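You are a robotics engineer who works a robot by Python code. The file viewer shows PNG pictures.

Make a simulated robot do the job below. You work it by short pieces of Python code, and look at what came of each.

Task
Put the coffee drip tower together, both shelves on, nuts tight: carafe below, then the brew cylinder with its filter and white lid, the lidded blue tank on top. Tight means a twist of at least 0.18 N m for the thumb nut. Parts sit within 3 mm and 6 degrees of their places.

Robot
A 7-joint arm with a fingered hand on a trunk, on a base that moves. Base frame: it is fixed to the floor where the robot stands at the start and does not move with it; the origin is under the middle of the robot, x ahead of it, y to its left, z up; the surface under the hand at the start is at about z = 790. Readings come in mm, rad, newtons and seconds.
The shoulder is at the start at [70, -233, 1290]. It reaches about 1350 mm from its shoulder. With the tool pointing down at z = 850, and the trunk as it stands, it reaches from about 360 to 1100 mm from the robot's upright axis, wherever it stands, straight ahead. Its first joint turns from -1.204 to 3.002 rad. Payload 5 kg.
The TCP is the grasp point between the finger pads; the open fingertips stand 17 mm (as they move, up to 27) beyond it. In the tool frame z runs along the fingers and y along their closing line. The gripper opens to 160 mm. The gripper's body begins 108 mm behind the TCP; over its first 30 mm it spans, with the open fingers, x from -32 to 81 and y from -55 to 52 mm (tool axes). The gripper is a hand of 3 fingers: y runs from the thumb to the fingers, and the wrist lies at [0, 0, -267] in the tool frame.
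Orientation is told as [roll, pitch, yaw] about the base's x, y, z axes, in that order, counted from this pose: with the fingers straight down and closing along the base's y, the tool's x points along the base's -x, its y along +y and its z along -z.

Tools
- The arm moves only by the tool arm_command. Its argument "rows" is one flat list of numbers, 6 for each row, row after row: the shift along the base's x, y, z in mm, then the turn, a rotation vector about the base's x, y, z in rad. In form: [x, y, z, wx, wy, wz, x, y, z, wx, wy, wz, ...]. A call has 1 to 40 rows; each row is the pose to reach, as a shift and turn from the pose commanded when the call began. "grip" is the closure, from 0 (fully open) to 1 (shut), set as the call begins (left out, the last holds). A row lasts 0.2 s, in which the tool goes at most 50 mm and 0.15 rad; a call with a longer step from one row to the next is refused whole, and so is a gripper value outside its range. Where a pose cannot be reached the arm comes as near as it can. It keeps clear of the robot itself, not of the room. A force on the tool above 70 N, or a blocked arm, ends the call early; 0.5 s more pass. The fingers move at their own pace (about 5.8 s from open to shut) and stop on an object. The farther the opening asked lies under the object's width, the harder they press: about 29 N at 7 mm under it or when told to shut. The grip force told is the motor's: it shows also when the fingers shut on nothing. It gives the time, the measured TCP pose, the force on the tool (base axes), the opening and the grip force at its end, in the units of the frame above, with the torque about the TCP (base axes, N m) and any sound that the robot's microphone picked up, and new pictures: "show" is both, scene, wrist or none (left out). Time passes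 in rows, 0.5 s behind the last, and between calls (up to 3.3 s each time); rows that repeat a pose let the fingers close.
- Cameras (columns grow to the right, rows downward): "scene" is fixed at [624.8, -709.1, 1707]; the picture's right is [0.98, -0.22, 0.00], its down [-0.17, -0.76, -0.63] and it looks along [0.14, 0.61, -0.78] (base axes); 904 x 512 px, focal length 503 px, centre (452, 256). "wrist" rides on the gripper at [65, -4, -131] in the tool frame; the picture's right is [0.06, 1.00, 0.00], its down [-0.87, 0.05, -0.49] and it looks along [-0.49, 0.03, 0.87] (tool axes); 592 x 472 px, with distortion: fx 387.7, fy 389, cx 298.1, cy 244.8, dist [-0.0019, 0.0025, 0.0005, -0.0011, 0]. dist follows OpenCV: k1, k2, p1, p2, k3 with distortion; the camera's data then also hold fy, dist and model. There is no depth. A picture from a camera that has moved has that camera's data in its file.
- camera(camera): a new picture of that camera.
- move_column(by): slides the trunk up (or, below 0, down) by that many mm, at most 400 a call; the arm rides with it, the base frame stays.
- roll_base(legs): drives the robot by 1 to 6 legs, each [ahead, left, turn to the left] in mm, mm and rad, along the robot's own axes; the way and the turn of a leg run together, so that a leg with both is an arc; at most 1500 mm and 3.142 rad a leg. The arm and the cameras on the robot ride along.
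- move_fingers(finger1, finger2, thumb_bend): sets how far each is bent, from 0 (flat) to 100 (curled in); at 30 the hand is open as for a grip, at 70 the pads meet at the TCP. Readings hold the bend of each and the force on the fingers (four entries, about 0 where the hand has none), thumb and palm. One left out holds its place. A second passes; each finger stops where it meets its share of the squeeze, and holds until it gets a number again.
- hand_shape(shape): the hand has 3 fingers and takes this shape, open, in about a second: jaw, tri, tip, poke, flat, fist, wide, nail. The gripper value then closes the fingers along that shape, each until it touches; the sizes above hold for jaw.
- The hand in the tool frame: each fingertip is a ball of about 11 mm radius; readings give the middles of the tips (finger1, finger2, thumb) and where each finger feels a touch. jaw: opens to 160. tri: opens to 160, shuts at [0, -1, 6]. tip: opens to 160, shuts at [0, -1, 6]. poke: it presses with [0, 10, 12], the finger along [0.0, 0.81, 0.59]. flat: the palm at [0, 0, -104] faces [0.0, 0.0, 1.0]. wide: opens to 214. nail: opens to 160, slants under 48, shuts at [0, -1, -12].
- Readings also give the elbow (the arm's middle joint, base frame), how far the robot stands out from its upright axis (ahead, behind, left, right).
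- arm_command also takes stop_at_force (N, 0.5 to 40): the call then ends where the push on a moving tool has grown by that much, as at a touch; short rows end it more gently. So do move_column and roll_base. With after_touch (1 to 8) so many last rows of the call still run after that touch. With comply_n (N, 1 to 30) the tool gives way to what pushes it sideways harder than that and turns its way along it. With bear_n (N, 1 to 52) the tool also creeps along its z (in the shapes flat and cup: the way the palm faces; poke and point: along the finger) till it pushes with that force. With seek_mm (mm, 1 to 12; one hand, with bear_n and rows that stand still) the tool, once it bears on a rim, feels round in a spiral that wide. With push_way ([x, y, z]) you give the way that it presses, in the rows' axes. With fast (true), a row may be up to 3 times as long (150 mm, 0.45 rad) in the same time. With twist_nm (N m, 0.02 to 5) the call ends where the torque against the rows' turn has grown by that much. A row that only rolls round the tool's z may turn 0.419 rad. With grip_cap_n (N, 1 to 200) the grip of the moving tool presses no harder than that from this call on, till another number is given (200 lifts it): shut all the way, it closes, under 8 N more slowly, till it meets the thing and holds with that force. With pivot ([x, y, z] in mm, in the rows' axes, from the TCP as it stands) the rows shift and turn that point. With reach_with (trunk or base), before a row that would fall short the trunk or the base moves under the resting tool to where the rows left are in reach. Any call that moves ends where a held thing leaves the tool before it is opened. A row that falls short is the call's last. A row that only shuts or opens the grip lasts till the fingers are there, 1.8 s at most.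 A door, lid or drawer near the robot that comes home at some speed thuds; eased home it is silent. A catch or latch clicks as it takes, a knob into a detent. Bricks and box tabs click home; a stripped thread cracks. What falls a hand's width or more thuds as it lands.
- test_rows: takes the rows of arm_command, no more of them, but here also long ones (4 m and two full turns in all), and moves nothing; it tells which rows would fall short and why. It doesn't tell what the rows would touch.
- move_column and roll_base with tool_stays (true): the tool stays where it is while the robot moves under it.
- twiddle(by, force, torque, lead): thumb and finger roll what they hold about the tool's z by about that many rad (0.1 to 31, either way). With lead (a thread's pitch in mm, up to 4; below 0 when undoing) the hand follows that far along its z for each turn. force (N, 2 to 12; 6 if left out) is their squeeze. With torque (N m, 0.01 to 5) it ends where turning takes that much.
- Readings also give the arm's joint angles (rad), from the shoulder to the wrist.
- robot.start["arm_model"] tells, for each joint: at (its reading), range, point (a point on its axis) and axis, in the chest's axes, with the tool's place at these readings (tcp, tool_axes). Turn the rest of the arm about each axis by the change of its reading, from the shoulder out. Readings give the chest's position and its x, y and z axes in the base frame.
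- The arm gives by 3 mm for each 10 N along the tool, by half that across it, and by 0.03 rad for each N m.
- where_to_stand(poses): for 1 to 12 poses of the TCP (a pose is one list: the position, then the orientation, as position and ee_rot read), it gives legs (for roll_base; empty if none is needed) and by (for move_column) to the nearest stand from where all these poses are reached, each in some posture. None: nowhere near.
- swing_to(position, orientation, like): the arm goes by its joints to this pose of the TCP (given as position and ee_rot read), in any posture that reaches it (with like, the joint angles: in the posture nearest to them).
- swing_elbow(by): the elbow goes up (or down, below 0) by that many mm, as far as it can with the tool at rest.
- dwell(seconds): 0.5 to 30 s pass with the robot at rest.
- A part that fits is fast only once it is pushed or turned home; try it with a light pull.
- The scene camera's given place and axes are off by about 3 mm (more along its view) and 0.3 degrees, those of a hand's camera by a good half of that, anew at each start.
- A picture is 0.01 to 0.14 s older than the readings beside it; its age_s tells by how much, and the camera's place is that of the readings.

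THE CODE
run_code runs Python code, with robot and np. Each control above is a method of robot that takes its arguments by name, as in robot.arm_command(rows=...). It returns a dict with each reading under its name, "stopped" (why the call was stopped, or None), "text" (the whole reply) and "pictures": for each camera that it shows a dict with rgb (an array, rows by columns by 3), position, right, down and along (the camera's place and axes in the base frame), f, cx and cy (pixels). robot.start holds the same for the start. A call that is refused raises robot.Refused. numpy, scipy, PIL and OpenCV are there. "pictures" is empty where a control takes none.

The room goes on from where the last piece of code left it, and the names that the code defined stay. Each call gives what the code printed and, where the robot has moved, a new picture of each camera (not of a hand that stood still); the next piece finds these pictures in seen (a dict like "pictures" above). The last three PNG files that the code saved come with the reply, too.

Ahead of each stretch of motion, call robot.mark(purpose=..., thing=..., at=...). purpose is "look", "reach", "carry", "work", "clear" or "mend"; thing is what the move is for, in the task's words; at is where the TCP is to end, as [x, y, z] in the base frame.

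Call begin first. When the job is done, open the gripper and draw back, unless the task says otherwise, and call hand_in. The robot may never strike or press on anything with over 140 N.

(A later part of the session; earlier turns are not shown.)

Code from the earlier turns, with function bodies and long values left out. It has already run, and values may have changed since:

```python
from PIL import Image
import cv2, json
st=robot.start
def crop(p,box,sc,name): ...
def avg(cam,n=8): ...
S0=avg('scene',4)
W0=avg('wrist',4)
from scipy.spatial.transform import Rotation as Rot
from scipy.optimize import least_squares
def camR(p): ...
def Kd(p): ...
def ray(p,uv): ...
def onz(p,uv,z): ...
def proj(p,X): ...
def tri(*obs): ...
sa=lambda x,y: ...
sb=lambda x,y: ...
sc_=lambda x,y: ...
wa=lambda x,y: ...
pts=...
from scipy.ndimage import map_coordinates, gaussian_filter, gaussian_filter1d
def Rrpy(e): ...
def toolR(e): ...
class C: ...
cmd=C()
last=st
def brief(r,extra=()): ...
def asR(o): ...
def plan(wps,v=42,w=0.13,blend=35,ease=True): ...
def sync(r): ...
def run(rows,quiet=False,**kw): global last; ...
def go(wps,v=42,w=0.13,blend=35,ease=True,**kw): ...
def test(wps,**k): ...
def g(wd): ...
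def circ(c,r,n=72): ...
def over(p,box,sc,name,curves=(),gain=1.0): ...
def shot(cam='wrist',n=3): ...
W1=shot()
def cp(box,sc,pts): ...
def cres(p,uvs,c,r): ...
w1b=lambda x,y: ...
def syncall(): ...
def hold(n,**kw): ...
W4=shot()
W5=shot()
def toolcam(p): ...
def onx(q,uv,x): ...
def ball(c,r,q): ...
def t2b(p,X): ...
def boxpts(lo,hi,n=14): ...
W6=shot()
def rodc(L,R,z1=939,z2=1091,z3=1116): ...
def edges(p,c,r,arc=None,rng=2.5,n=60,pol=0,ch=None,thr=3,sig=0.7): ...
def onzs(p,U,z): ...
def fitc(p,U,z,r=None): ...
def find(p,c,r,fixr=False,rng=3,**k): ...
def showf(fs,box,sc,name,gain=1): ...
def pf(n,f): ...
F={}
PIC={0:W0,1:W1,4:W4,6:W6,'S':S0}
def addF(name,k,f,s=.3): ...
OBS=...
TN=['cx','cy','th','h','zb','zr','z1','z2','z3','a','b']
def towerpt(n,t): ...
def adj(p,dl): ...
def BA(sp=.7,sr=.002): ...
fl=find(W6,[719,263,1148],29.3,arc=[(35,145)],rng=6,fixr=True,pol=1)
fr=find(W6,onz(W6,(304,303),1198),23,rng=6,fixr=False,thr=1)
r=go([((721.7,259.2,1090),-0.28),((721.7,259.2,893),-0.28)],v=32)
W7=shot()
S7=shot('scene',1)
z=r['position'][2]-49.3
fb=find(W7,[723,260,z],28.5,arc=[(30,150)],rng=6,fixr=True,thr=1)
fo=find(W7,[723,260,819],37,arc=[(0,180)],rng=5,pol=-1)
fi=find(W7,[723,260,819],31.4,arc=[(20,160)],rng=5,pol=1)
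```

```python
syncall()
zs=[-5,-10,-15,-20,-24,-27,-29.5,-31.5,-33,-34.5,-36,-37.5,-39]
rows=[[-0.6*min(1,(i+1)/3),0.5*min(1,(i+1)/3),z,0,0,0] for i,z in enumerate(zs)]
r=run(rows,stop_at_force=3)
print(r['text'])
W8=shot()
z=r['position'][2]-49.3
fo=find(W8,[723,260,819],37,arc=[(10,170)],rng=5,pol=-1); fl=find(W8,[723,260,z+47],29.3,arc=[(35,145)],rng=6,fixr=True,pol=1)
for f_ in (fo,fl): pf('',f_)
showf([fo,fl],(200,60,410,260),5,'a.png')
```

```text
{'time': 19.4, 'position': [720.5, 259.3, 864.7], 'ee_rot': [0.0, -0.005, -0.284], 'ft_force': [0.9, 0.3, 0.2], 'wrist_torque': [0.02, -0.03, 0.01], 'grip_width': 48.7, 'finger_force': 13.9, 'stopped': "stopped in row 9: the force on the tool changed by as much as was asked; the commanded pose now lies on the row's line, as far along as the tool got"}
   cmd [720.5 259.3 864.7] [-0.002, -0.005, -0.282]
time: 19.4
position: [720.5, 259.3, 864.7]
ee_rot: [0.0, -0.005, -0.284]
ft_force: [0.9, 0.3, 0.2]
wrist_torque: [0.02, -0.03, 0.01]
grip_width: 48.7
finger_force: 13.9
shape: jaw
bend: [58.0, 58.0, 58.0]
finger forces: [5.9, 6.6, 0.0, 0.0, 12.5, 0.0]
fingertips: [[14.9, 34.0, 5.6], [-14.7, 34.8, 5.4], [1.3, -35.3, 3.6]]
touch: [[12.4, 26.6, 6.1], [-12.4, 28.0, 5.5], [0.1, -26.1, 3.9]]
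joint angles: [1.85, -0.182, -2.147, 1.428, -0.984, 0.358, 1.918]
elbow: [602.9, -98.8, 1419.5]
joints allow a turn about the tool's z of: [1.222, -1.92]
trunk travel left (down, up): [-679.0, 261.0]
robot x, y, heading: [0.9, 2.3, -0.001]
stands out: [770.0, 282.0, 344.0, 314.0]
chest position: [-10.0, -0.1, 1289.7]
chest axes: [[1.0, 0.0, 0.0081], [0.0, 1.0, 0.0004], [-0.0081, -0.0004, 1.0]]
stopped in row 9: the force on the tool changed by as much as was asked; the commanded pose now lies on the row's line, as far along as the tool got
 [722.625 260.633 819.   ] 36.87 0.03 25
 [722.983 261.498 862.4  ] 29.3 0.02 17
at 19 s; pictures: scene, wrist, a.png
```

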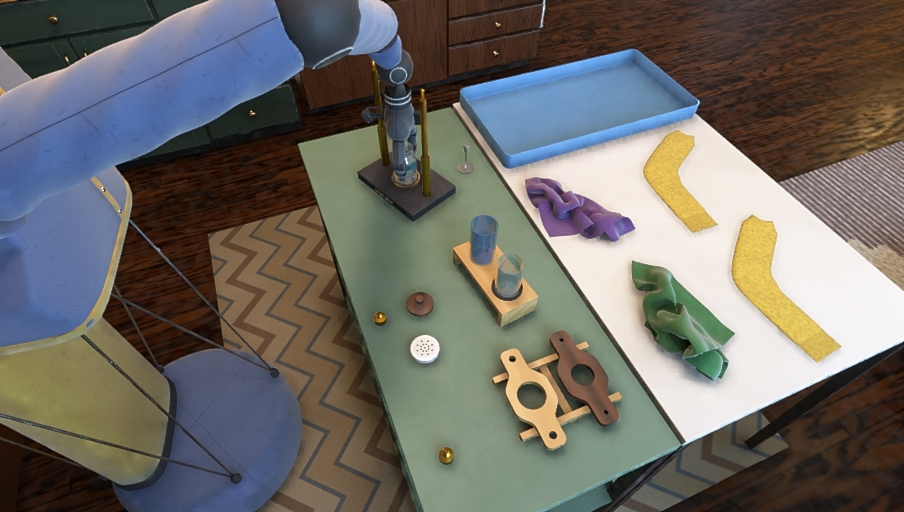

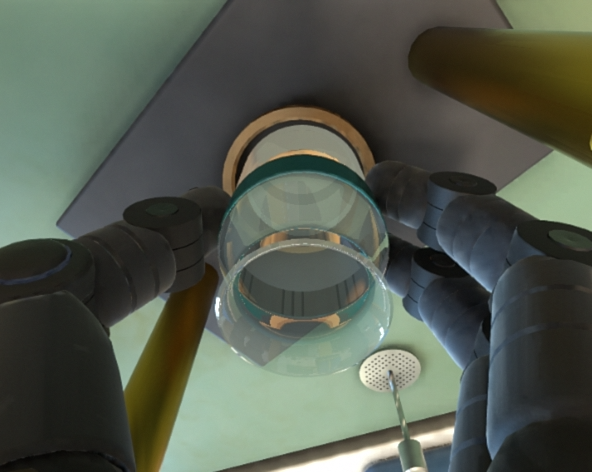

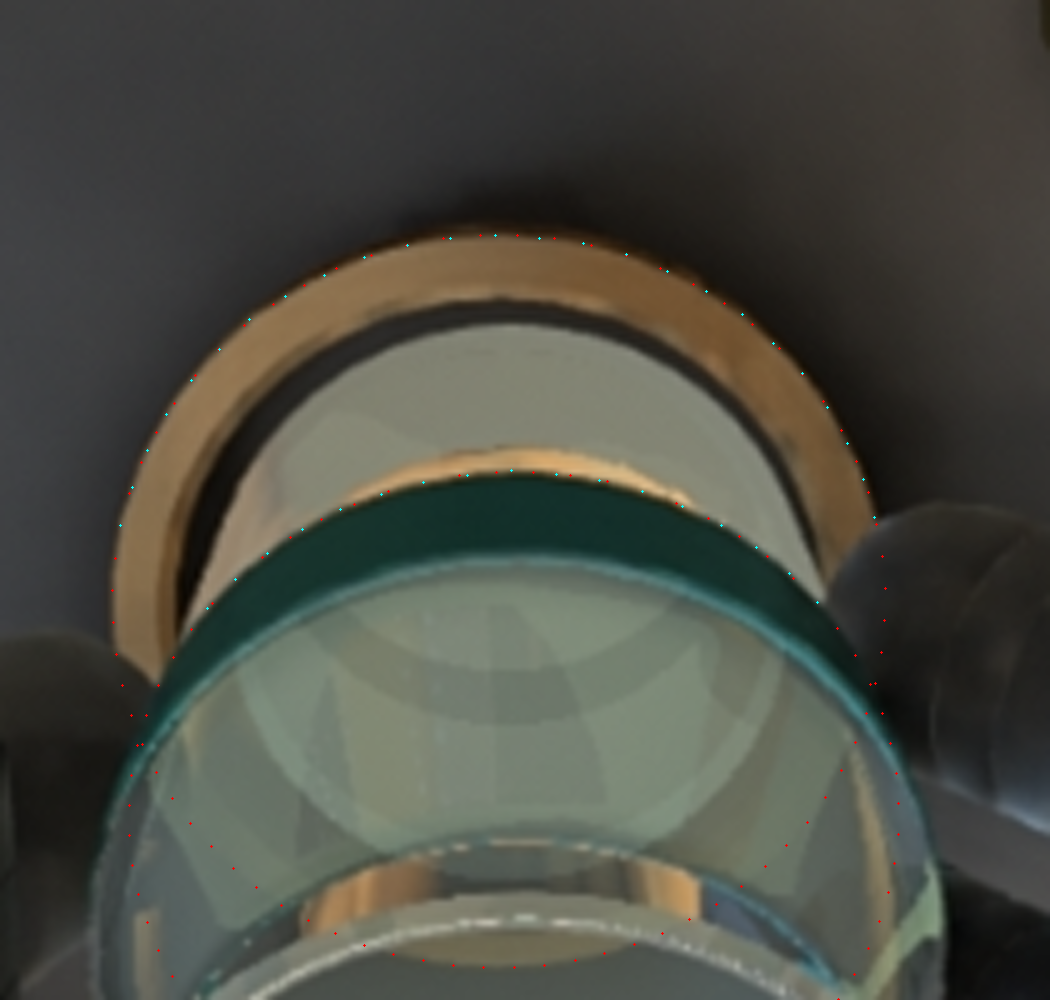

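```python
def lineedges(p,u0,u1,rng=3,n=25,sig=.7):
    im=p.get('f32',p['rgb']).astype(float); im=np.dstack([gaussian_filter(im[...,k],sig) for k in range(3)])
    u0=np.array(u0,float);u1=np.array(u1,float);t=(u1-u0)/np.linalg.norm(u1-u0);nn=np.array([t[1],-t[0]]);s=np.arange(-rng,rng+.01,.1);out=[]
    for a in np.linspace(0,1,n):
        P=u0+a*(u1-u0)+s[:,None]*nn
        V=np.array([map_coordinates(im[...,k],[P[:,1]-.5,P[:,0]-.5],order=3,prefilter=False) for k in range(3)]).T
        i=np.linalg.norm(np.gradient(V,axis=0),axis=1).argmax()
        if 0<i<len(s)-1: out.append(P[i])
    return np.array(out)
def fitl(U):
    vx,vy,x,y=cv2.fitLine(U.astype(np.float32),cv2.DIST_HUBER,.3,.001,.001).ravel(); return np.cross([x,y,1],[x+vx,y+vy,1]).astype(float)
def corner(p,c,a,b):
    c=np.array(c,float); L=[]
    for e in (a,b):
        e=np.array(e,float); t=(e-c)/np.linalg.norm(e-c); U=lineedges(p,c+5*t,e); m=U.mean(0); v=np.linalg.svd(U-m)[2][0]; L.append(np.cross(np.r_[m,1],np.r_[m+v,1]))
    x=np.cross(*L); return x[:2]/x[2]
PIC[7]=W7;PIC[8]=W8
F['ring',7]=find(W7,[723,260,819],37,arc=[(0,180)],rng=5,pol=-1,fixr=True);F['ring',8]=find(W8,[723,260,819],37,arc=[(15,180)],rng=5,pol=-1,fixr=True)
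F['sh1L',7]=find(W7,onz(W7,(563,82),933),10.6,rng=6,pol=-1,arc=[(70,280)])
F['sh1R',7]=find(W7,onz(W7,(149,420),933),10.6,rng=4,fixr=True,arc=[(-20,150)])
F['filt',7]=find(W7,onz(W7,(385,343),792),22,rng=4,arc=[(-70,70)],fixr=False)
F['filt',8]=find(W8,onz(W8,(390,371),792),22,rng=4,pol=-1)
F['filt',0]=find(W0,onz(W0,wa(761,916),792),22,rng=3,pol=-1)
for k in [('ring',7),('ring',8),('sh1L',7),('sh1R',7),('filt',8),('filt',0)]: pf(k,F[k]); addF(*k,F[k],.7)
OBS[:]=[o for o in OBS if not(o[0]=='cornerNR' and o[1]==6)]
for n,k,c,a,b in [('cornerNR',8,(56,224),(160,82),(72,237)),('cornerNR',7,(84,202),(180,76),(108,219)),('cornerNR',6,(188,119),(250,40),(228,154))]:
    u=corner(PIC[k],c,a,b);print(n,k,u);OBS.append((n,k,u,.6))
OBS.append(('filtTop',7,np.array([406.3,429]),.8))
TW,XF,PA,MT=BA()
showf([F['sh1L',7],F['sh1R',7],F['ring',7]],(0,0,592,472),2,'a.png')
```

```text
('ring', 7) [724.039 260.494 819.   ] 37.0 0.09 29
('ring', 8) [722.786 260.639 819.   ] 37.0 0.03 27
('sh1L', 7) [681.337 325.756 933.   ] 9.98 0.09 28
('sh1R', 7) [763.805 194.297 933.   ] 10.6 0.16 23
('filt', 8) [888.391 292.25  792.   ] 22.39 0.07 55
('filt', 0) [888.672 293.913 792.   ] 22.37 0.04 60
cornerNR 8 [ 54.148 224.816]
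cornerNR 7 [ 82.897 201.99 ]
cornerNR 6 [186.386 119.344]
{'cx': (723.161, 1.377), 'cy': (260.014, 1.282), 'th': (0.561, 0.003), 'h': (79.651, 0.301), 'zb': (810.974, 2.064), 'zr': (818.834, 2.146), 'z1': (931.998, 1.841), 'z2': (1086.866, 1.745), 'z3': (1111.754, 1.703), 'a': (108.725, 0.476), 'b': (74.492, 0.36)} cost 16.3 100
scene [-0.27   1.786  0.503 -0.003  0.004 -0.004] mount [ 0.35  -0.069 -0.826 -0.001 -0.003 -0.001]
0 [-0.356  0.072 -0.301  0.    -0.002  0.   ]
1 [ 0.052  0.278 -0.04  -0.001  0.    -0.   ]
4 [ 0.038 -0.132  0.039  0.    -0.     0.   ]
6 [ 0.296 -0.062  0.361 -0.001  0.    -0.   ]
7 [ 0.239 -0.386 -0.822  0.001 -0.001 -0.   ]
8 [-0.172  0.202  0.576 -0.     0.     0.   ]
{'filt': array([889.072, 291.577, 791.82 ]), 'filtTop': array([889.913, 291.295, 865.831]), 'footNR': array([ 846.095, -204.519,  789.361]), 'rackFL': array([871.411,  11.487, 839.196]), 'rackNL': array([786.366, -14.931, 839.621]), 'rackNR': array([ 844.926, -204.249,  840.16 ])}
at 19 s; pictures: a.png
```

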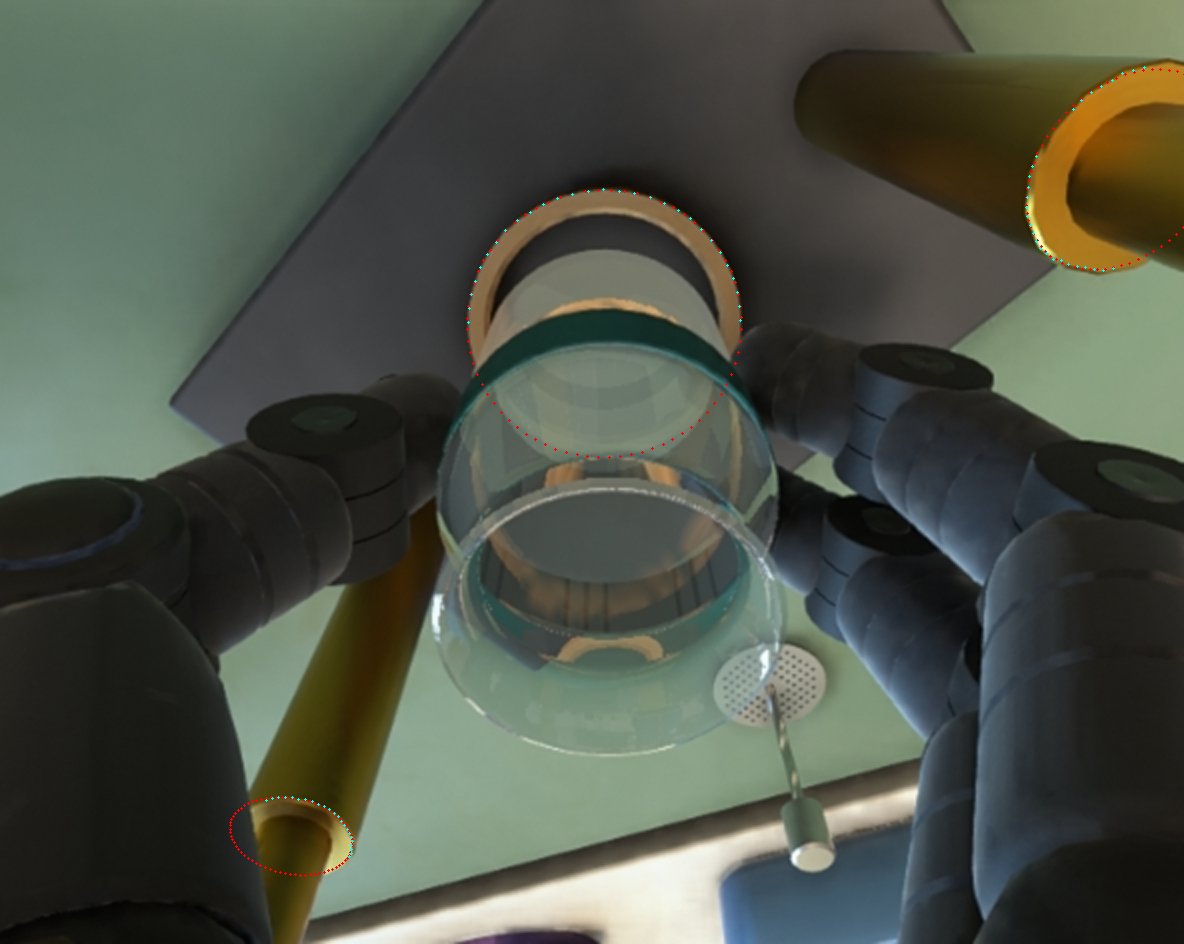

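```python
for z in (812,816):
    fi=find(W8,onz(W8,proj(W8,[722.7,260.6,817])[0],z),30.5,arc=[(20,175)],rng=2.5,pol=1); 
    fb=find(W8,onz(W8,proj(W8,[723.3,261.4,815.4])[0],z),28.6,arc=[(22,160)],rng=2.5,pol=-1)
    pf('ring in',fi);pf('car',fb)
showf([fi,fb],(210,95,390,215),7,'a.png',1.5)
print(toolcam(W8)['position'],W8['position']-W5['position'])
```

```text
Traceback (most recent call last):
  File "code19", line 3, in <module>
    fi=find(W8,onz(W8,proj(W8,[722.7,260.6,817])[0],z),30.5,arc=[(20,175)],rng=2.5,pol=1);
  File "code14", line 27, in find
    U=edges(p,c,r,rng=g_,**k); c,r,e=fitc(p,U,c[2],r if fixr else None)
                                     ~~~~^^^^^^^^^^^^^^^^^^^^^^^^^^^^^^
  File "code14", line 21, in fitc
    X=onzs(p,U,z)[:,:2]; A=np.c_[2*X,np.ones(len(X))]; s=np.linalg.lstsq(A,(X**2).sum(1),rcond=None)[0]; c0=s[:2]; r0=np.sqrt(s[2]+c0@c0)
      ~~~~^^^^^^^
  File "code14", line 18, in onzs
    K,d=Kd(p); x=cv2.undistortPoints(np.array(U,float).reshape(-1,1,2),K,d).reshape(-1,2)
                 ~~~~~~~~~~~~~~~~~~~^^^^^^^^^^^^^^^^^^^^^^^^^^^^^^^^^^^^^^^
cv2.error: OpenCV(4.12.0) /io/opencv/modules/calib3d/src/undistort.dispatch.cpp:347: error: (-215:Assertion failed) CV_IS_MAT(_src) && CV_IS_MAT(_dst) && (_src->rows == 1 || _src->cols == 1) && (_dst->rows == 1 || _dst->cols == 1) && _src->cols + _src->rows - 1 == _dst->rows + _dst->cols - 1 && (CV_MAT_TYPE(_src->type) == CV_32FC2 || CV_MAT_TYPE(_src->type) == CV_64FC2) && (CV_MAT_TYPE(_dst->type) == CV_32FC2 || CV_MAT_TYPE(_dst->type) == CV_64FC2) in function 'cvUndistortPointsInternal'
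at 19 s; pictures: none, as the robot has not moved
```

```python
Ui=cp((200,60),5,[(178,600),(200,490),(270,385),(380,318),(500,298),(620,318),(720,380),(800,490)])
Ub=cp((200,60),5,[(200,590),(240,485),(300,405),(400,342),(510,323),(620,342),(720,410),(790,510)])
for z in (812,816):
    c,r_,_=fitc(W8,Ui,z); fi=find(W8,c,r_,arc=[(20,175)],rng=2,pol=1)
    c,r_,_=fitc(W8,Ub,z); fb=find(W8,c,r_,arc=[(22,160)],rng=2,pol=-1)
    pf('ring in',fi);pf('car',fb)
showf([fi,fb],(210,95,390,215),7,'a.png',1.5)
print(toolcam(W8)['position'],W8['position']-W5['position'])
```

```text
ring in [724.626 260.215 812.   ] 32.08 0.04 25
car [724.902 261.213 812.   ] 29.8 0.01 22
ring in [723.098 260.534 816.   ] 31.37 0.04 25
car [723.374 261.503 816.   ] 29.15 0.02 22
[  66.161   -3.458 -129.432] [ -8.2 269.1  25.1]
at 19 s; pictures: a.png
```

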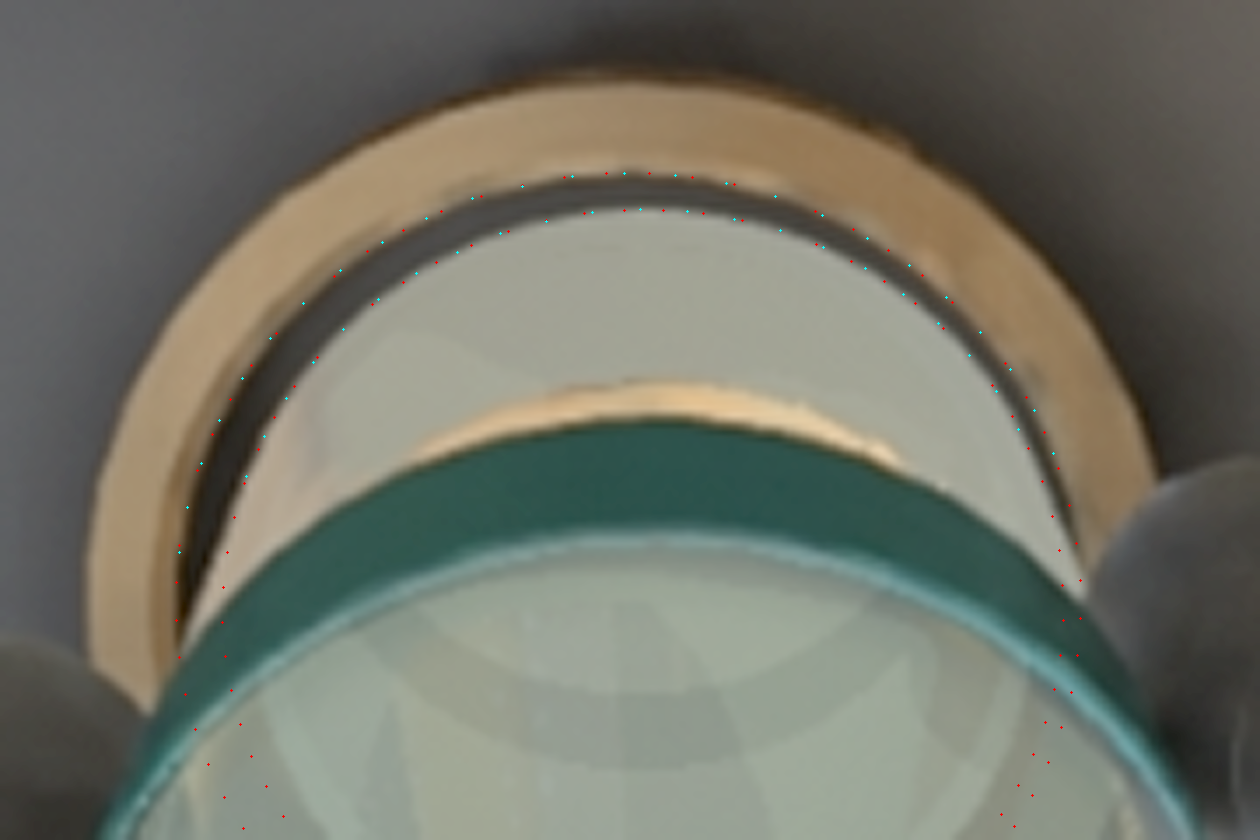

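```python
syncall()
r=run([[-.3,-.9,-.6,0,0,0]]+[[-.3,-.9,-z,0,0,0] for z in (1.4,2.2,3,3.8,4.6,5.4,6.2)],stop_at_force=4)
print(r['fingertips'])
W9=shot()
print(W9['position']-W8['position'])
over(W9,(210,95,390,215),7,'a.png',gain=1.5)
```

```text
{'time': 20.9, 'position': [720.1, 256.9, 864.3], 'ee_rot': [0.001, -0.005, -0.282], 'ft_force': [0.4, 1.9, 0.5], 'wrist_torque': [0.09, 0.01, 0.0], 'grip_width': 48.7, 'finger_force': 13.9, 'stopped': "stopped in row 5: the force on the tool changed by as much as was asked; the commanded pose now lies on the row's line, as far along as the tool got"}
   cmd [720.1 256.9 864.3] [0.0, -0.005, -0.284]
[[14.9, 34.0, 5.6], [-15.4, 35.5, 6.2], [1.3, -35.3, 3.6]]
[-0.3 -2.1  0.1]
at 21 s; pictures: scene, wrist, a.png
```

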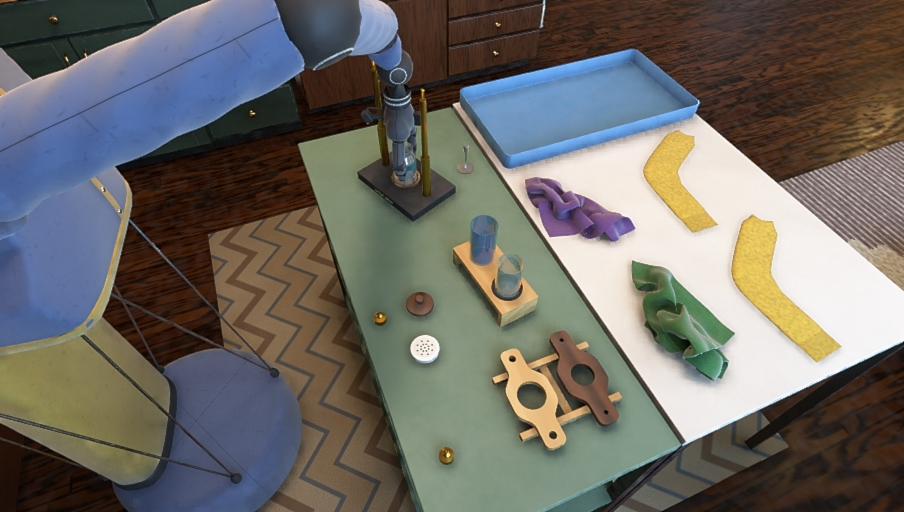

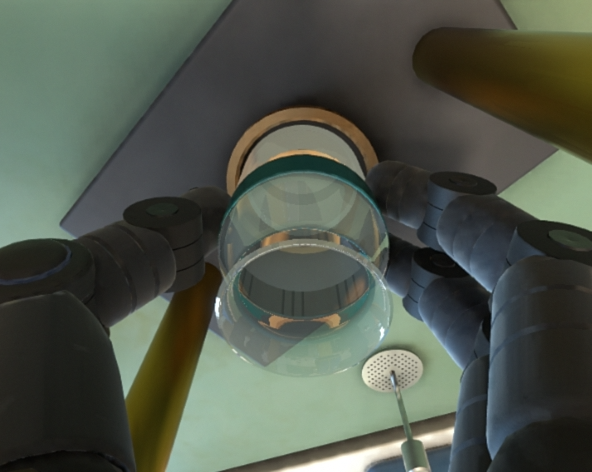

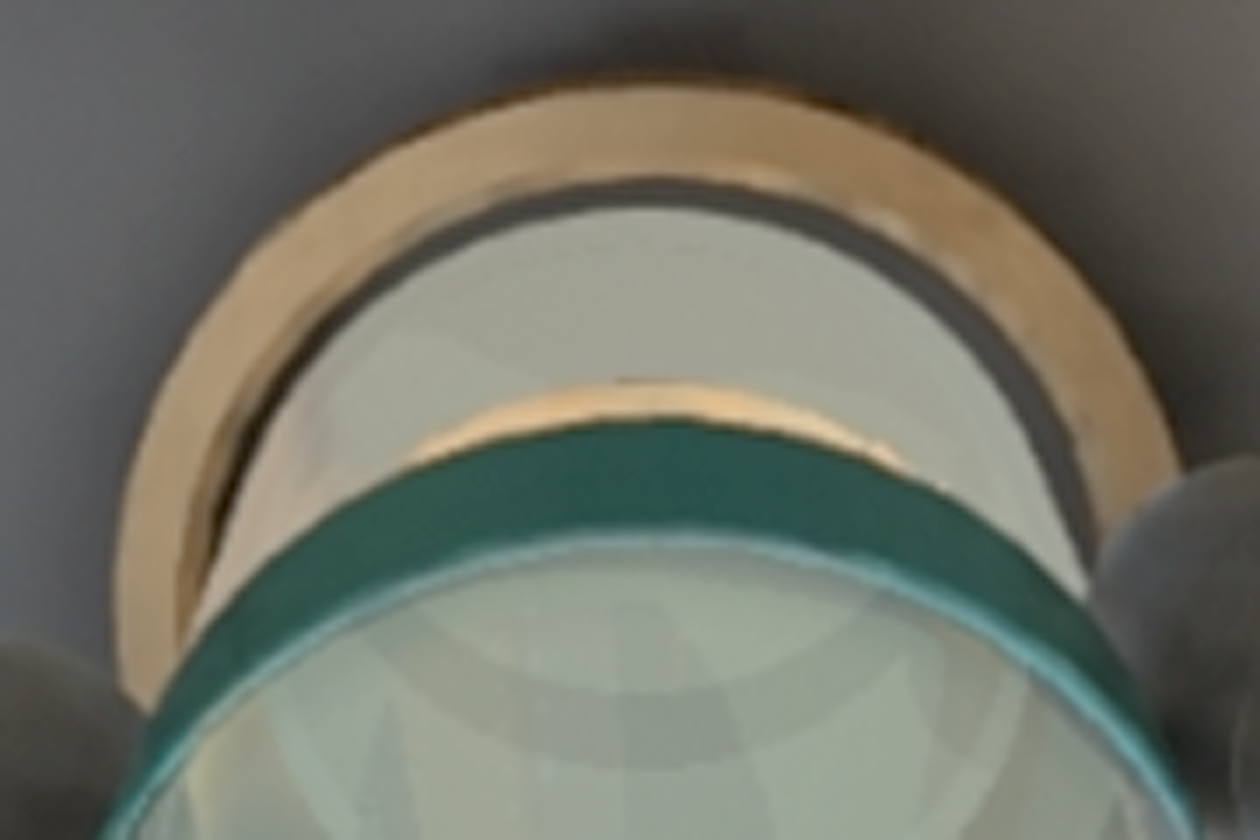

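```python
SA=PA['S']; Sn=shot('scene',3); SA=dict(SA); SA['rgb']=Sn['rgb']; SA['f32']=Sn['f32']
for z in (820,830,840):
    a,b,c=[onz(SA,sc_(*u),z) for u in ((554,291),(798,749),(671,513))]; d,e,f_=[onz(SA,sc_(*u),z) for u in ((849,179),(1116,611),(977,388))]
    print(z,np.linalg.norm(a-b),(a+b)/2,c,np.arctan2(-(a-b)[0],(a-b)[1]),'|',np.linalg.norm(d-e),(d+e)/2,np.arctan2(-(d-e)[0],(d-e)[1]))
def ortho(p,c,z,th,half=(130,130),sc=4,name=None,gain=1,grid=20):
    # picture's right = direction d(th), down = direction m(th)
    d=np.array([-np.sin(th),np.cos(th)]);m=np.array([np.cos(th),np.sin(th)])
    u=np.arange(-half[0],half[0],1/sc);v=np.arange(-half[1],half[1],1/sc);U,V=np.meshgrid(u,v)
    X=np.c_[np.array(c[:2])+U.reshape(-1,1)*d+V.reshape(-1,1)*m,np.full(U.size,z)]
    K,ds=Kd(p);Xc=(X-p['position'])@camR(p);x=Xc[:,0]/Xc[:,2];y=Xc[:,1]/Xc[:,2];r2=x*x+y*y;k=1+ds[0]*r2+ds[1]*r2*r2
    xd=x*k+2*ds[2]*x*y+ds[3]*(r2+2*x*x);yd=y*k+ds[2]*(r2+2*y*y)+2*ds[3]*x*y
    im=cv2.remap(p['rgb'],(K[0,0]*xd+K[0,2]-.5).reshape(U.shape).astype(np.float32),(K[1,1]*yd+K[1,2]-.5).reshape(U.shape).astype(np.float32),cv2.INTER_CUBIC)
    im=np.clip(255*(im/255.)**(1/gain),0,255).astype(np.uint8)
    for a in range(-200,201,grid):
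        for b in range(-200,201,grid): cv2.circle(im,(int((a+half[0])*sc),int((b+half[1])*sc)),3 if a==b==0 else 1,(255,0,0),-1)
    if name: Image.fromarray(im).save(name)
z=829
a,b=[onz(SA,sc_(*u),z) for u in ((554,291),(798,749))]
ortho(SA,(a+b)/2,z,np.arctan2(-(a-b)[0],(a-b)[1]),(130,190),3,'a.png')
```

```text
820 159.34056553827352 [ 855.484 -372.108  820.   ] [ 855.356 -373.501  820.   ] 0.17083225986796716 | 158.97322482565878 [ 963.195 -353.523  820.   ] 0.17297482852668133
830 157.5411010687994 [ 852.873 -375.925  830.   ] [ 852.747 -377.302  830.   ] 0.17083225986796605 | 157.17790880738622 [ 959.368 -357.55   830.   ] 0.17297482852668092
840 155.74163659932537 [ 850.262 -379.742  840.   ] [ 850.137 -381.103  840.   ] 0.17083225986796705 | 155.38259278911352 [ 955.541 -361.576  840.   ] 0.1729748285266806
at 21 s; pictures: a.png
```

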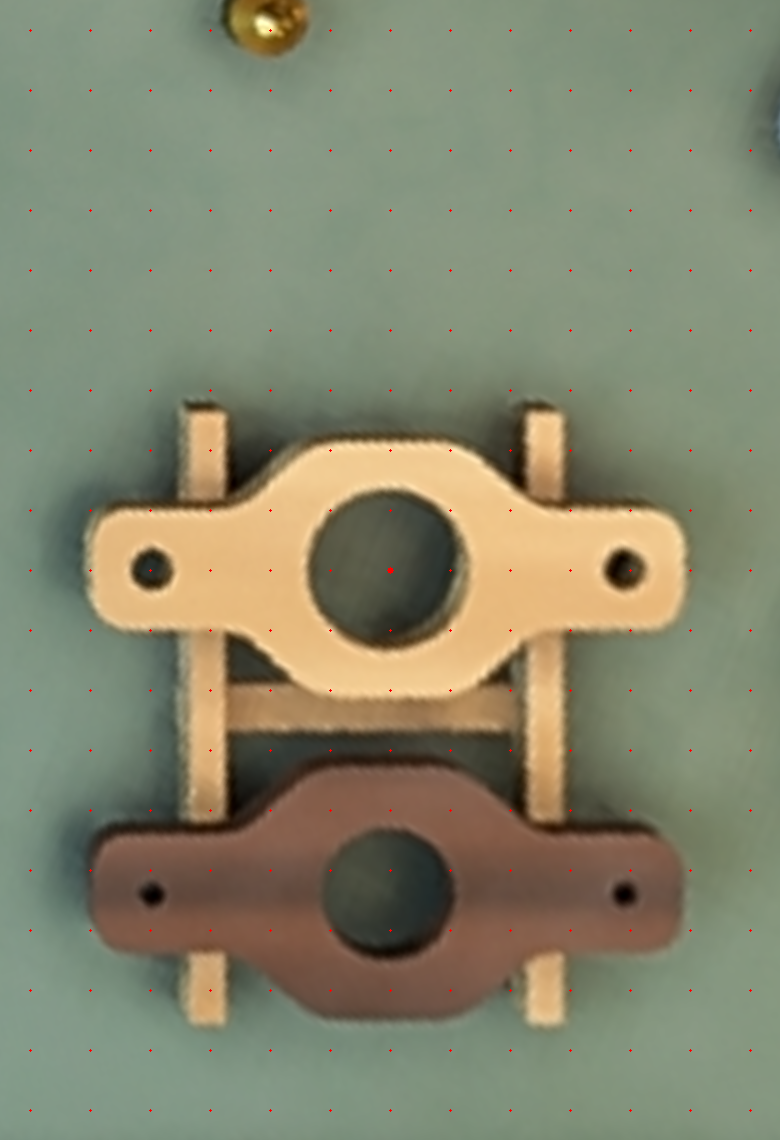

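```python
syncall()
def tr(wps):
    rows=[np.r_[np.array(p)-cmd.p,(asR(o)*cmd.R.inv()).as_rotvec()] for p,o in wps]
    print(robot.test_rows(rows=[float(x) for x in np.ravel(rows)])['text'])
tr([((720,258,1160),-0.28),((780,-50,1160),0.7),((821,-378,930),1.74),((821,-378,820),1.74),((821,-378,950),1.74),((720,0,1170),2.0),((693,241,1160),2.13),((693,241,943),2.13)])
print(last['text'])
```

```text
every row is in reach
fingertips at the last pose, as now bent (base frame): [[672.0, 212.0, 936.0], [654.0, 236.0, 936.0], [723.0, 261.0, 939.0]]
time: 20.9
position: [720.1, 256.9, 864.3]
ee_rot: [0.001, -0.005, -0.282]
ft_force: [0.4, 1.9, 0.5]
wrist_torque: [0.09, 0.01, 0.0]
grip_width: 48.7
finger_force: 13.9
shape: jaw
bend: [58.0, 58.0, 58.0]
finger forces: [6.2, 6.8, 0.0, 0.1, 12.3, 0.1]
fingertips: [[14.9, 34.0, 5.6], [-15.4, 35.5, 6.2], [1.3, -35.3, 3.6]]
touch: [[11.8, 26.5, 6.0], [-11.4, 27.7, 6.6], [0.1, -25.9, 4.0]]
joint angles: [1.848, -0.176, -2.145, 1.433, -0.984, 0.354, 1.918]
elbow: [602.3, -101.8, 1420.1]
joints allow a turn about the tool's z of: [1.222, -1.92]
trunk travel left (down, up): [-679.0, 261.0]
robot x, y, heading: [0.9, 2.3, -0.001]
stands out: [770.0, 282.0, 342.0, 314.0]
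chest position: [-10.1, -0.1, 1289.7]
chest axes: [[1.0, 0.0, 0.0081], [0.0, 1.0, 0.0004], [-0.0081, -0.0004, 1.0]]
stopped in row 5: the force on the tool changed by as much as was asked; the commanded pose now lies on the row's line, as far along as the tool got
at 21 s; pictures: scene, wrist
```

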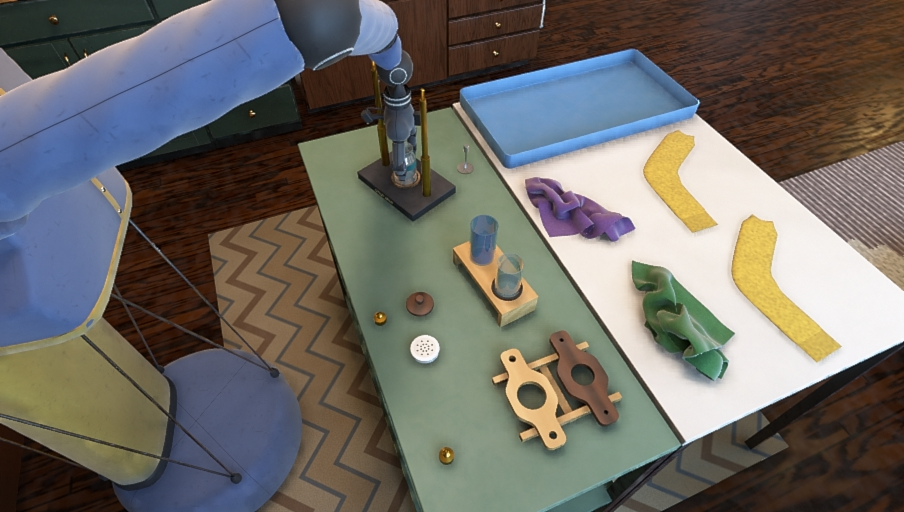

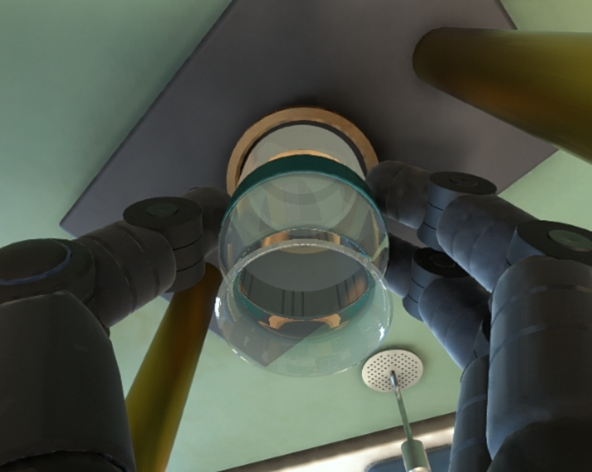

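```python
robot.mark(purpose='clear',thing='carafe',at=[721,259,1150])
r=hold(1,grip=g(74))
syncall()
r=go([((721,258.5,1150),-0.28)],v=45)
W10=shot()
robot.mark(purpose='reach',thing='lower shelf',at=[821,-378,821])
syncall()
r=go([((715,200,1175),-0.2),((815,-350,1100),1.6),((821,-378,930),1.742)],blend=110,v=46,w=0.14,grip=g(34))
W11=shot();S11=shot('scene',1)
over(W10,(170,0,470,340),3,'a.png');over(W11,(0,0,592,472),2,'b.png')
```

```text
{'time': 22.6, 'position': [719.0, 258.4, 863.9], 'ee_rot': [0.001, -0.005, -0.282], 'ft_force': [0.5, -0.4, 0.6], 'wrist_torque': [0.01, -0.03, 0.0], 'grip_width': 74.0, 'finger_force': 0.1, 'stopped': None}
   cmd [720.1 256.9 864.3] [0.001, -0.005, -0.282]
{'time': 24.8, 'position': [720.6, 257.8, 1151.7], 'ee_rot': [-0.006, -0.002, -0.284], 'ft_force': [0.3, -0.5, -0.2], 'wrist_torque': [0.02, -0.01, -0.02], 'grip_width': 73.6, 'finger_force': 0.2, 'stopped': None}
   cmd [ 721.   258.5 1150. ] [0.0, 0.0, -0.28]
{'time': 29.5, 'position': [821.5, -378.5, 927.7], 'ee_rot': [0.001, 0.003, 1.75], 'ft_force': [0.5, 0.1, -0.2], 'wrist_torque': [-0.01, 0.05, 0.02], 'grip_width': 35.0, 'finger_force': 0.0, 'stopped': None}
   cmd [ 821. -378.  930.] [0.0, 0.0, 1.742]
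at 30 s; pictures: scene, wrist, a.png, b.png
```

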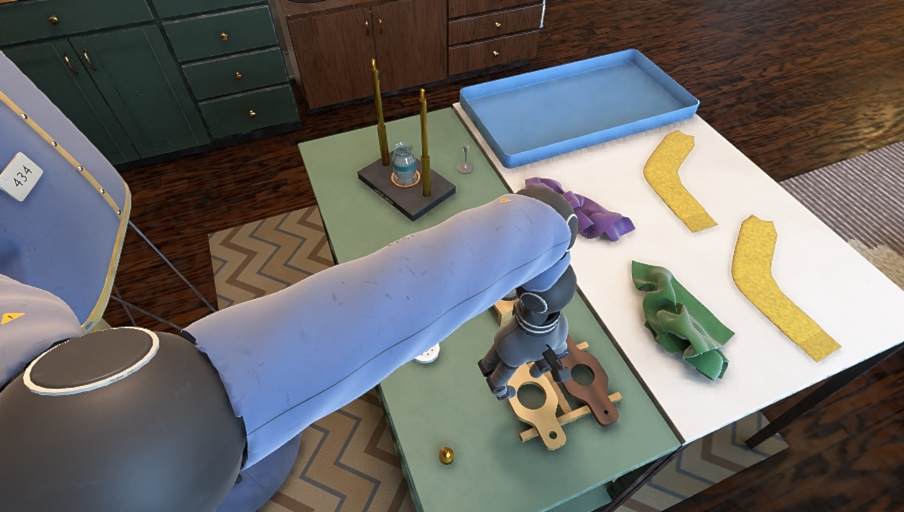

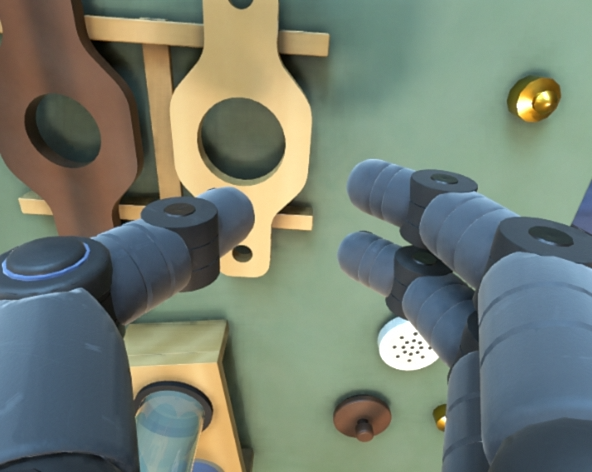

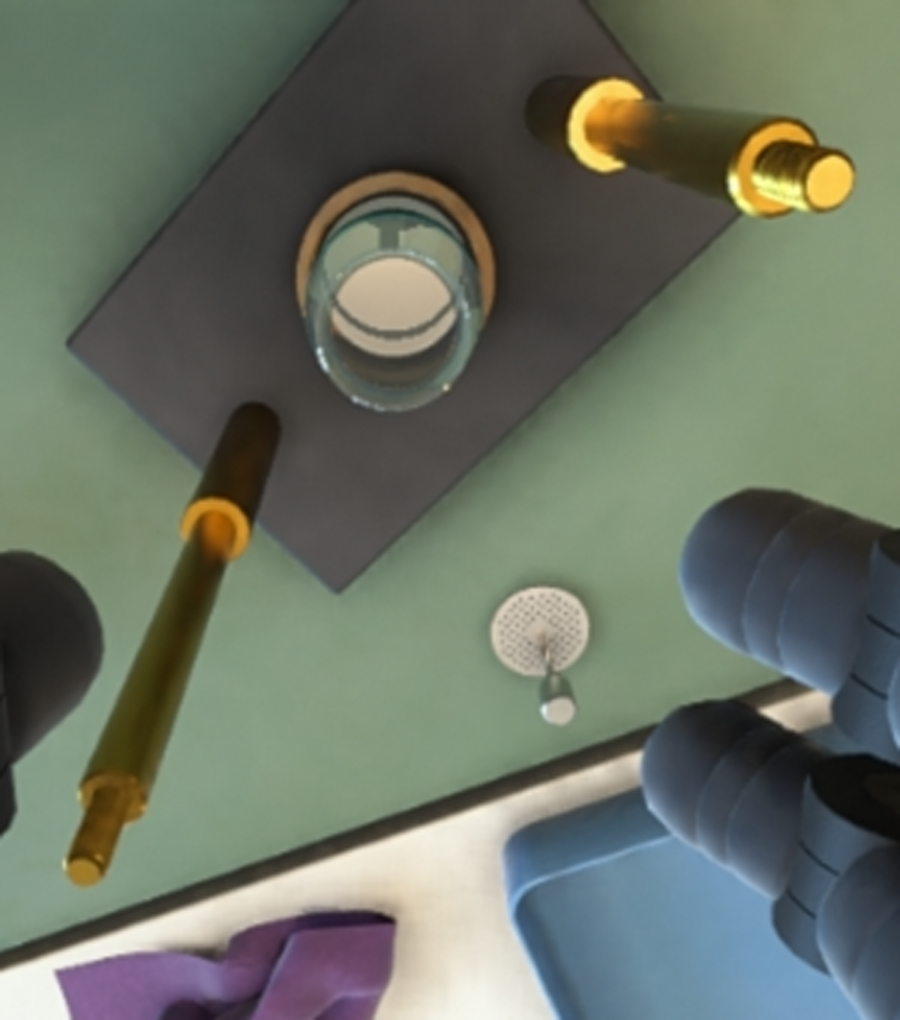

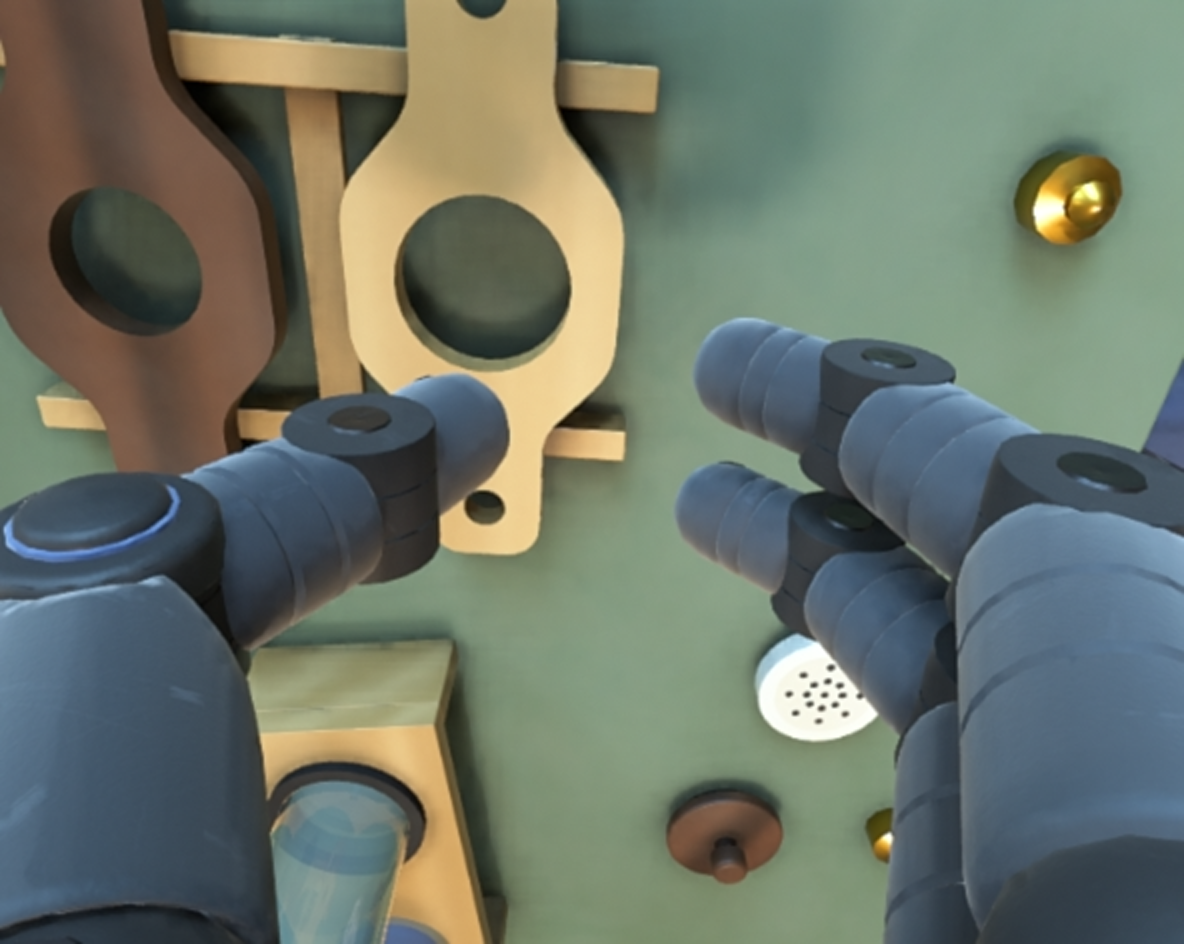

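```python
PIC[10]=W10;PIC[11]=W11
w10=lambda x,y:(170+x/3,y/3)
F['tipL',10]=find(W10,onz(W10,w10(829,180),1112),3,rng=2,pol=-1)
F['tipR',10]=find(W10,onz(W10,w10(84,870),1112),3,rng=2)
F['sh1L',10]=find(W10,onz(W10,w10(608,124),933),10.6,pol=-1,arc=[(50,290)])
F['sh1R',10]=find(W10,onz(W10,w10(216,530),933),10.6,pol=-1,ch=[1,0,-1],arc=[(-50,190)])
F['sh2L',10]=find(W10,onz(W10,w10(778,167),1087),6.2,pol=-1,ch=[1,0,-1],arc=[(40,290)])
F['filt',10]=find(W10,onz(W10,w10(540,631),792),22,pol=-1)
F['ring',10]=find(W10,onz(W10,w10(395,274),819),37,pol=-1,arc=[(-25,205)])
F['filtTop',10]=find(W10,onz(W10,w10(559,709),866),5.5,rng=2,pol=-1)
zt=822
F['Lc',11]=find(W11,onz(W11,(241.5,143),zt),27,rng=4,pol=1,arc=[(-45,160)])
F['Lf',11]=find(W11,onz(W11,(242,253.7),zt),7.5,pol=1)
F['Ln',11]=find(W11,onz(W11,(241,-5),zt),7.7,pol=1,fixr=True)
F['Dc',11]=find(W11,onz(W11,(63,132),zt),22,rng=4,pol=1,ch=[1,-1,0])
for n,u,rr in (('Lf',(554,291),7.5),('Ln',(798,749),7.5),('Lc',(671,513),27),('Df',(849,179),4.5),('Dn',(1116,611),4.5),('Dc',(977,388),22)):
    F[n,'S']=find(S0,onz(S0,sc_(*u),zt),rr,rng=1.8,pol=1,ch=[1,-.5,0])
for k,f_ in F.items():
    if k[1] in (10,11,'S'):
        pf(k,f_)
        if k[0] not in('Df','Dn'): addF(*k,f_,.4)
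OBS+=[('rackNR',11,np.array([435/2,726/2]),.8),('footNR',11,np.array([453/2,640/2]),.8)]
TW,XF,PA,MT=BA()
print(np.linalg.norm(XF['Lf']-XF['Ln']))
showf([F[n,11] for n in('Lc','Lf','Ln','Dc')],(0,0,340,290),4,'a.png')
c=(XF['Lf']+XF['Ln'])/2;d=XF['Lf']-XF['Ln'];th=np.arctan2(-d[0],d[1]);print(c,th)
ortho(PA[11],c,c[2],th,(110,70),6,'b.png',grid=10)
```

```text
('tipL', 10) [ 680.813  327.469 1112.   ] 2.94 0.04 60
('tipR', 10) [ 765.302  193.026 1112.   ] 2.88 0.06 55
('sh1L', 10) [680.6   327.836 933.   ] 10.72 0.06 41
('sh1R', 10) [765.306 193.109 933.   ] 10.62 0.08 41
('sh2L', 10) [ 681.037  327.929 1087.   ] 6.21 0.05 40
('filt', 10) [888.766 292.126 792.   ] 22.43 0.12 59
('ring', 10) [722.761 260.7   819.   ] 37.08 0.08 37
('filtTop', 10) [889.936 291.288 866.   ] 6.16 0.19 60
('Lc', 11) [ 856.862 -373.503  822.   ] 26.84 0.05 33
('Lf', 11) [ 843.23  -297.082  822.   ] 7.04 0.01 60
('Ln', 11) [ 870.505 -450.503  822.   ] 7.7 0.07 18
('Dc', 11) [ 961.902 -354.92   822.   ] 21.98 0.05 60
('Lf', 'S') [ 837.95  -289.646  822.   ] 6.41 0.02 60
('Ln', 'S') [ 864.789 -446.772  822.   ] 6.64 0.04 60
('Lc', 'S') [ 851.354 -368.541  822.   ] 26.91 0.15 59
('Df', 'S') [ 945.59  -271.369  822.   ] 3.55 0.05 60
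('Dn', 'S') [ 972.344 -428.291  822.   ] 3.55 0.03 60
('Dc', 'S') [ 958.831 -350.176  822.   ] 22.13 0.17 60
{'cx': (723.441, 0.925), 'cy': (260.238, 0.841), 'th': (0.561, 0.002), 'h': (79.814, 0.251), 'zb': (810.669, 1.893), 'zr': (818.544, 1.985), 'z1': (931.834, 1.727), 'z2': (1086.922, 1.66), 'z3': (1111.546, 1.621), 'a': (108.824, 0.448), 'b': (74.567, 0.336)} cost 20.1 136
scene [ 0.522  1.725 -0.011 -0.003  0.004 -0.005] mount [ 0.591 -0.078 -0.705 -0.001 -0.003 -0.   ]
0 [-0.194  0.034 -0.433  0.    -0.002 -0.   ]
1 [ 0.065  0.258 -0.013 -0.001  0.    -0.   ]
4 [ 0.065 -0.133  0.038  0.     0.     0.   ]
6 [ 0.364  0.016  0.164 -0.     0.    -0.   ]
7 [ 0.283 -0.379 -0.909  0.001 -0.001 -0.   ]
8 [-0.185  0.197  0.59  -0.     0.     0.   ]
10 [-0.242 -0.064  0.414 -0.     0.001 -0.   ]
11 [ 0.022  0.04  -0.057 -0.    -0.     0.001]
{'Dc': array([ 965.751, -352.586,  816.022]), 'Lc': array([ 857.622, -371.195,  814.852]), 'Lf': array([ 843.669, -292.723,  815.978]), 'Ln': array([ 871.17 , -450.731,  817.16 ]), 'filt': array([889.485, 291.683, 791.738]), 'filtTop': array([890.489, 291.187, 865.786]), 'footNR': array([ 846.739, -204.647,  788.785]), 'rackFL': array([871.763,  11.679, 839.137]), 'rackNL': array([786.982, -14.763, 839.133]), 'rackNR': array([ 845.551, -204.561,  839.494])}
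160.38739686322756
[ 857.42  -371.727  816.569] 0.1723185889051047
at 30 s; pictures: a.png, b.png
```

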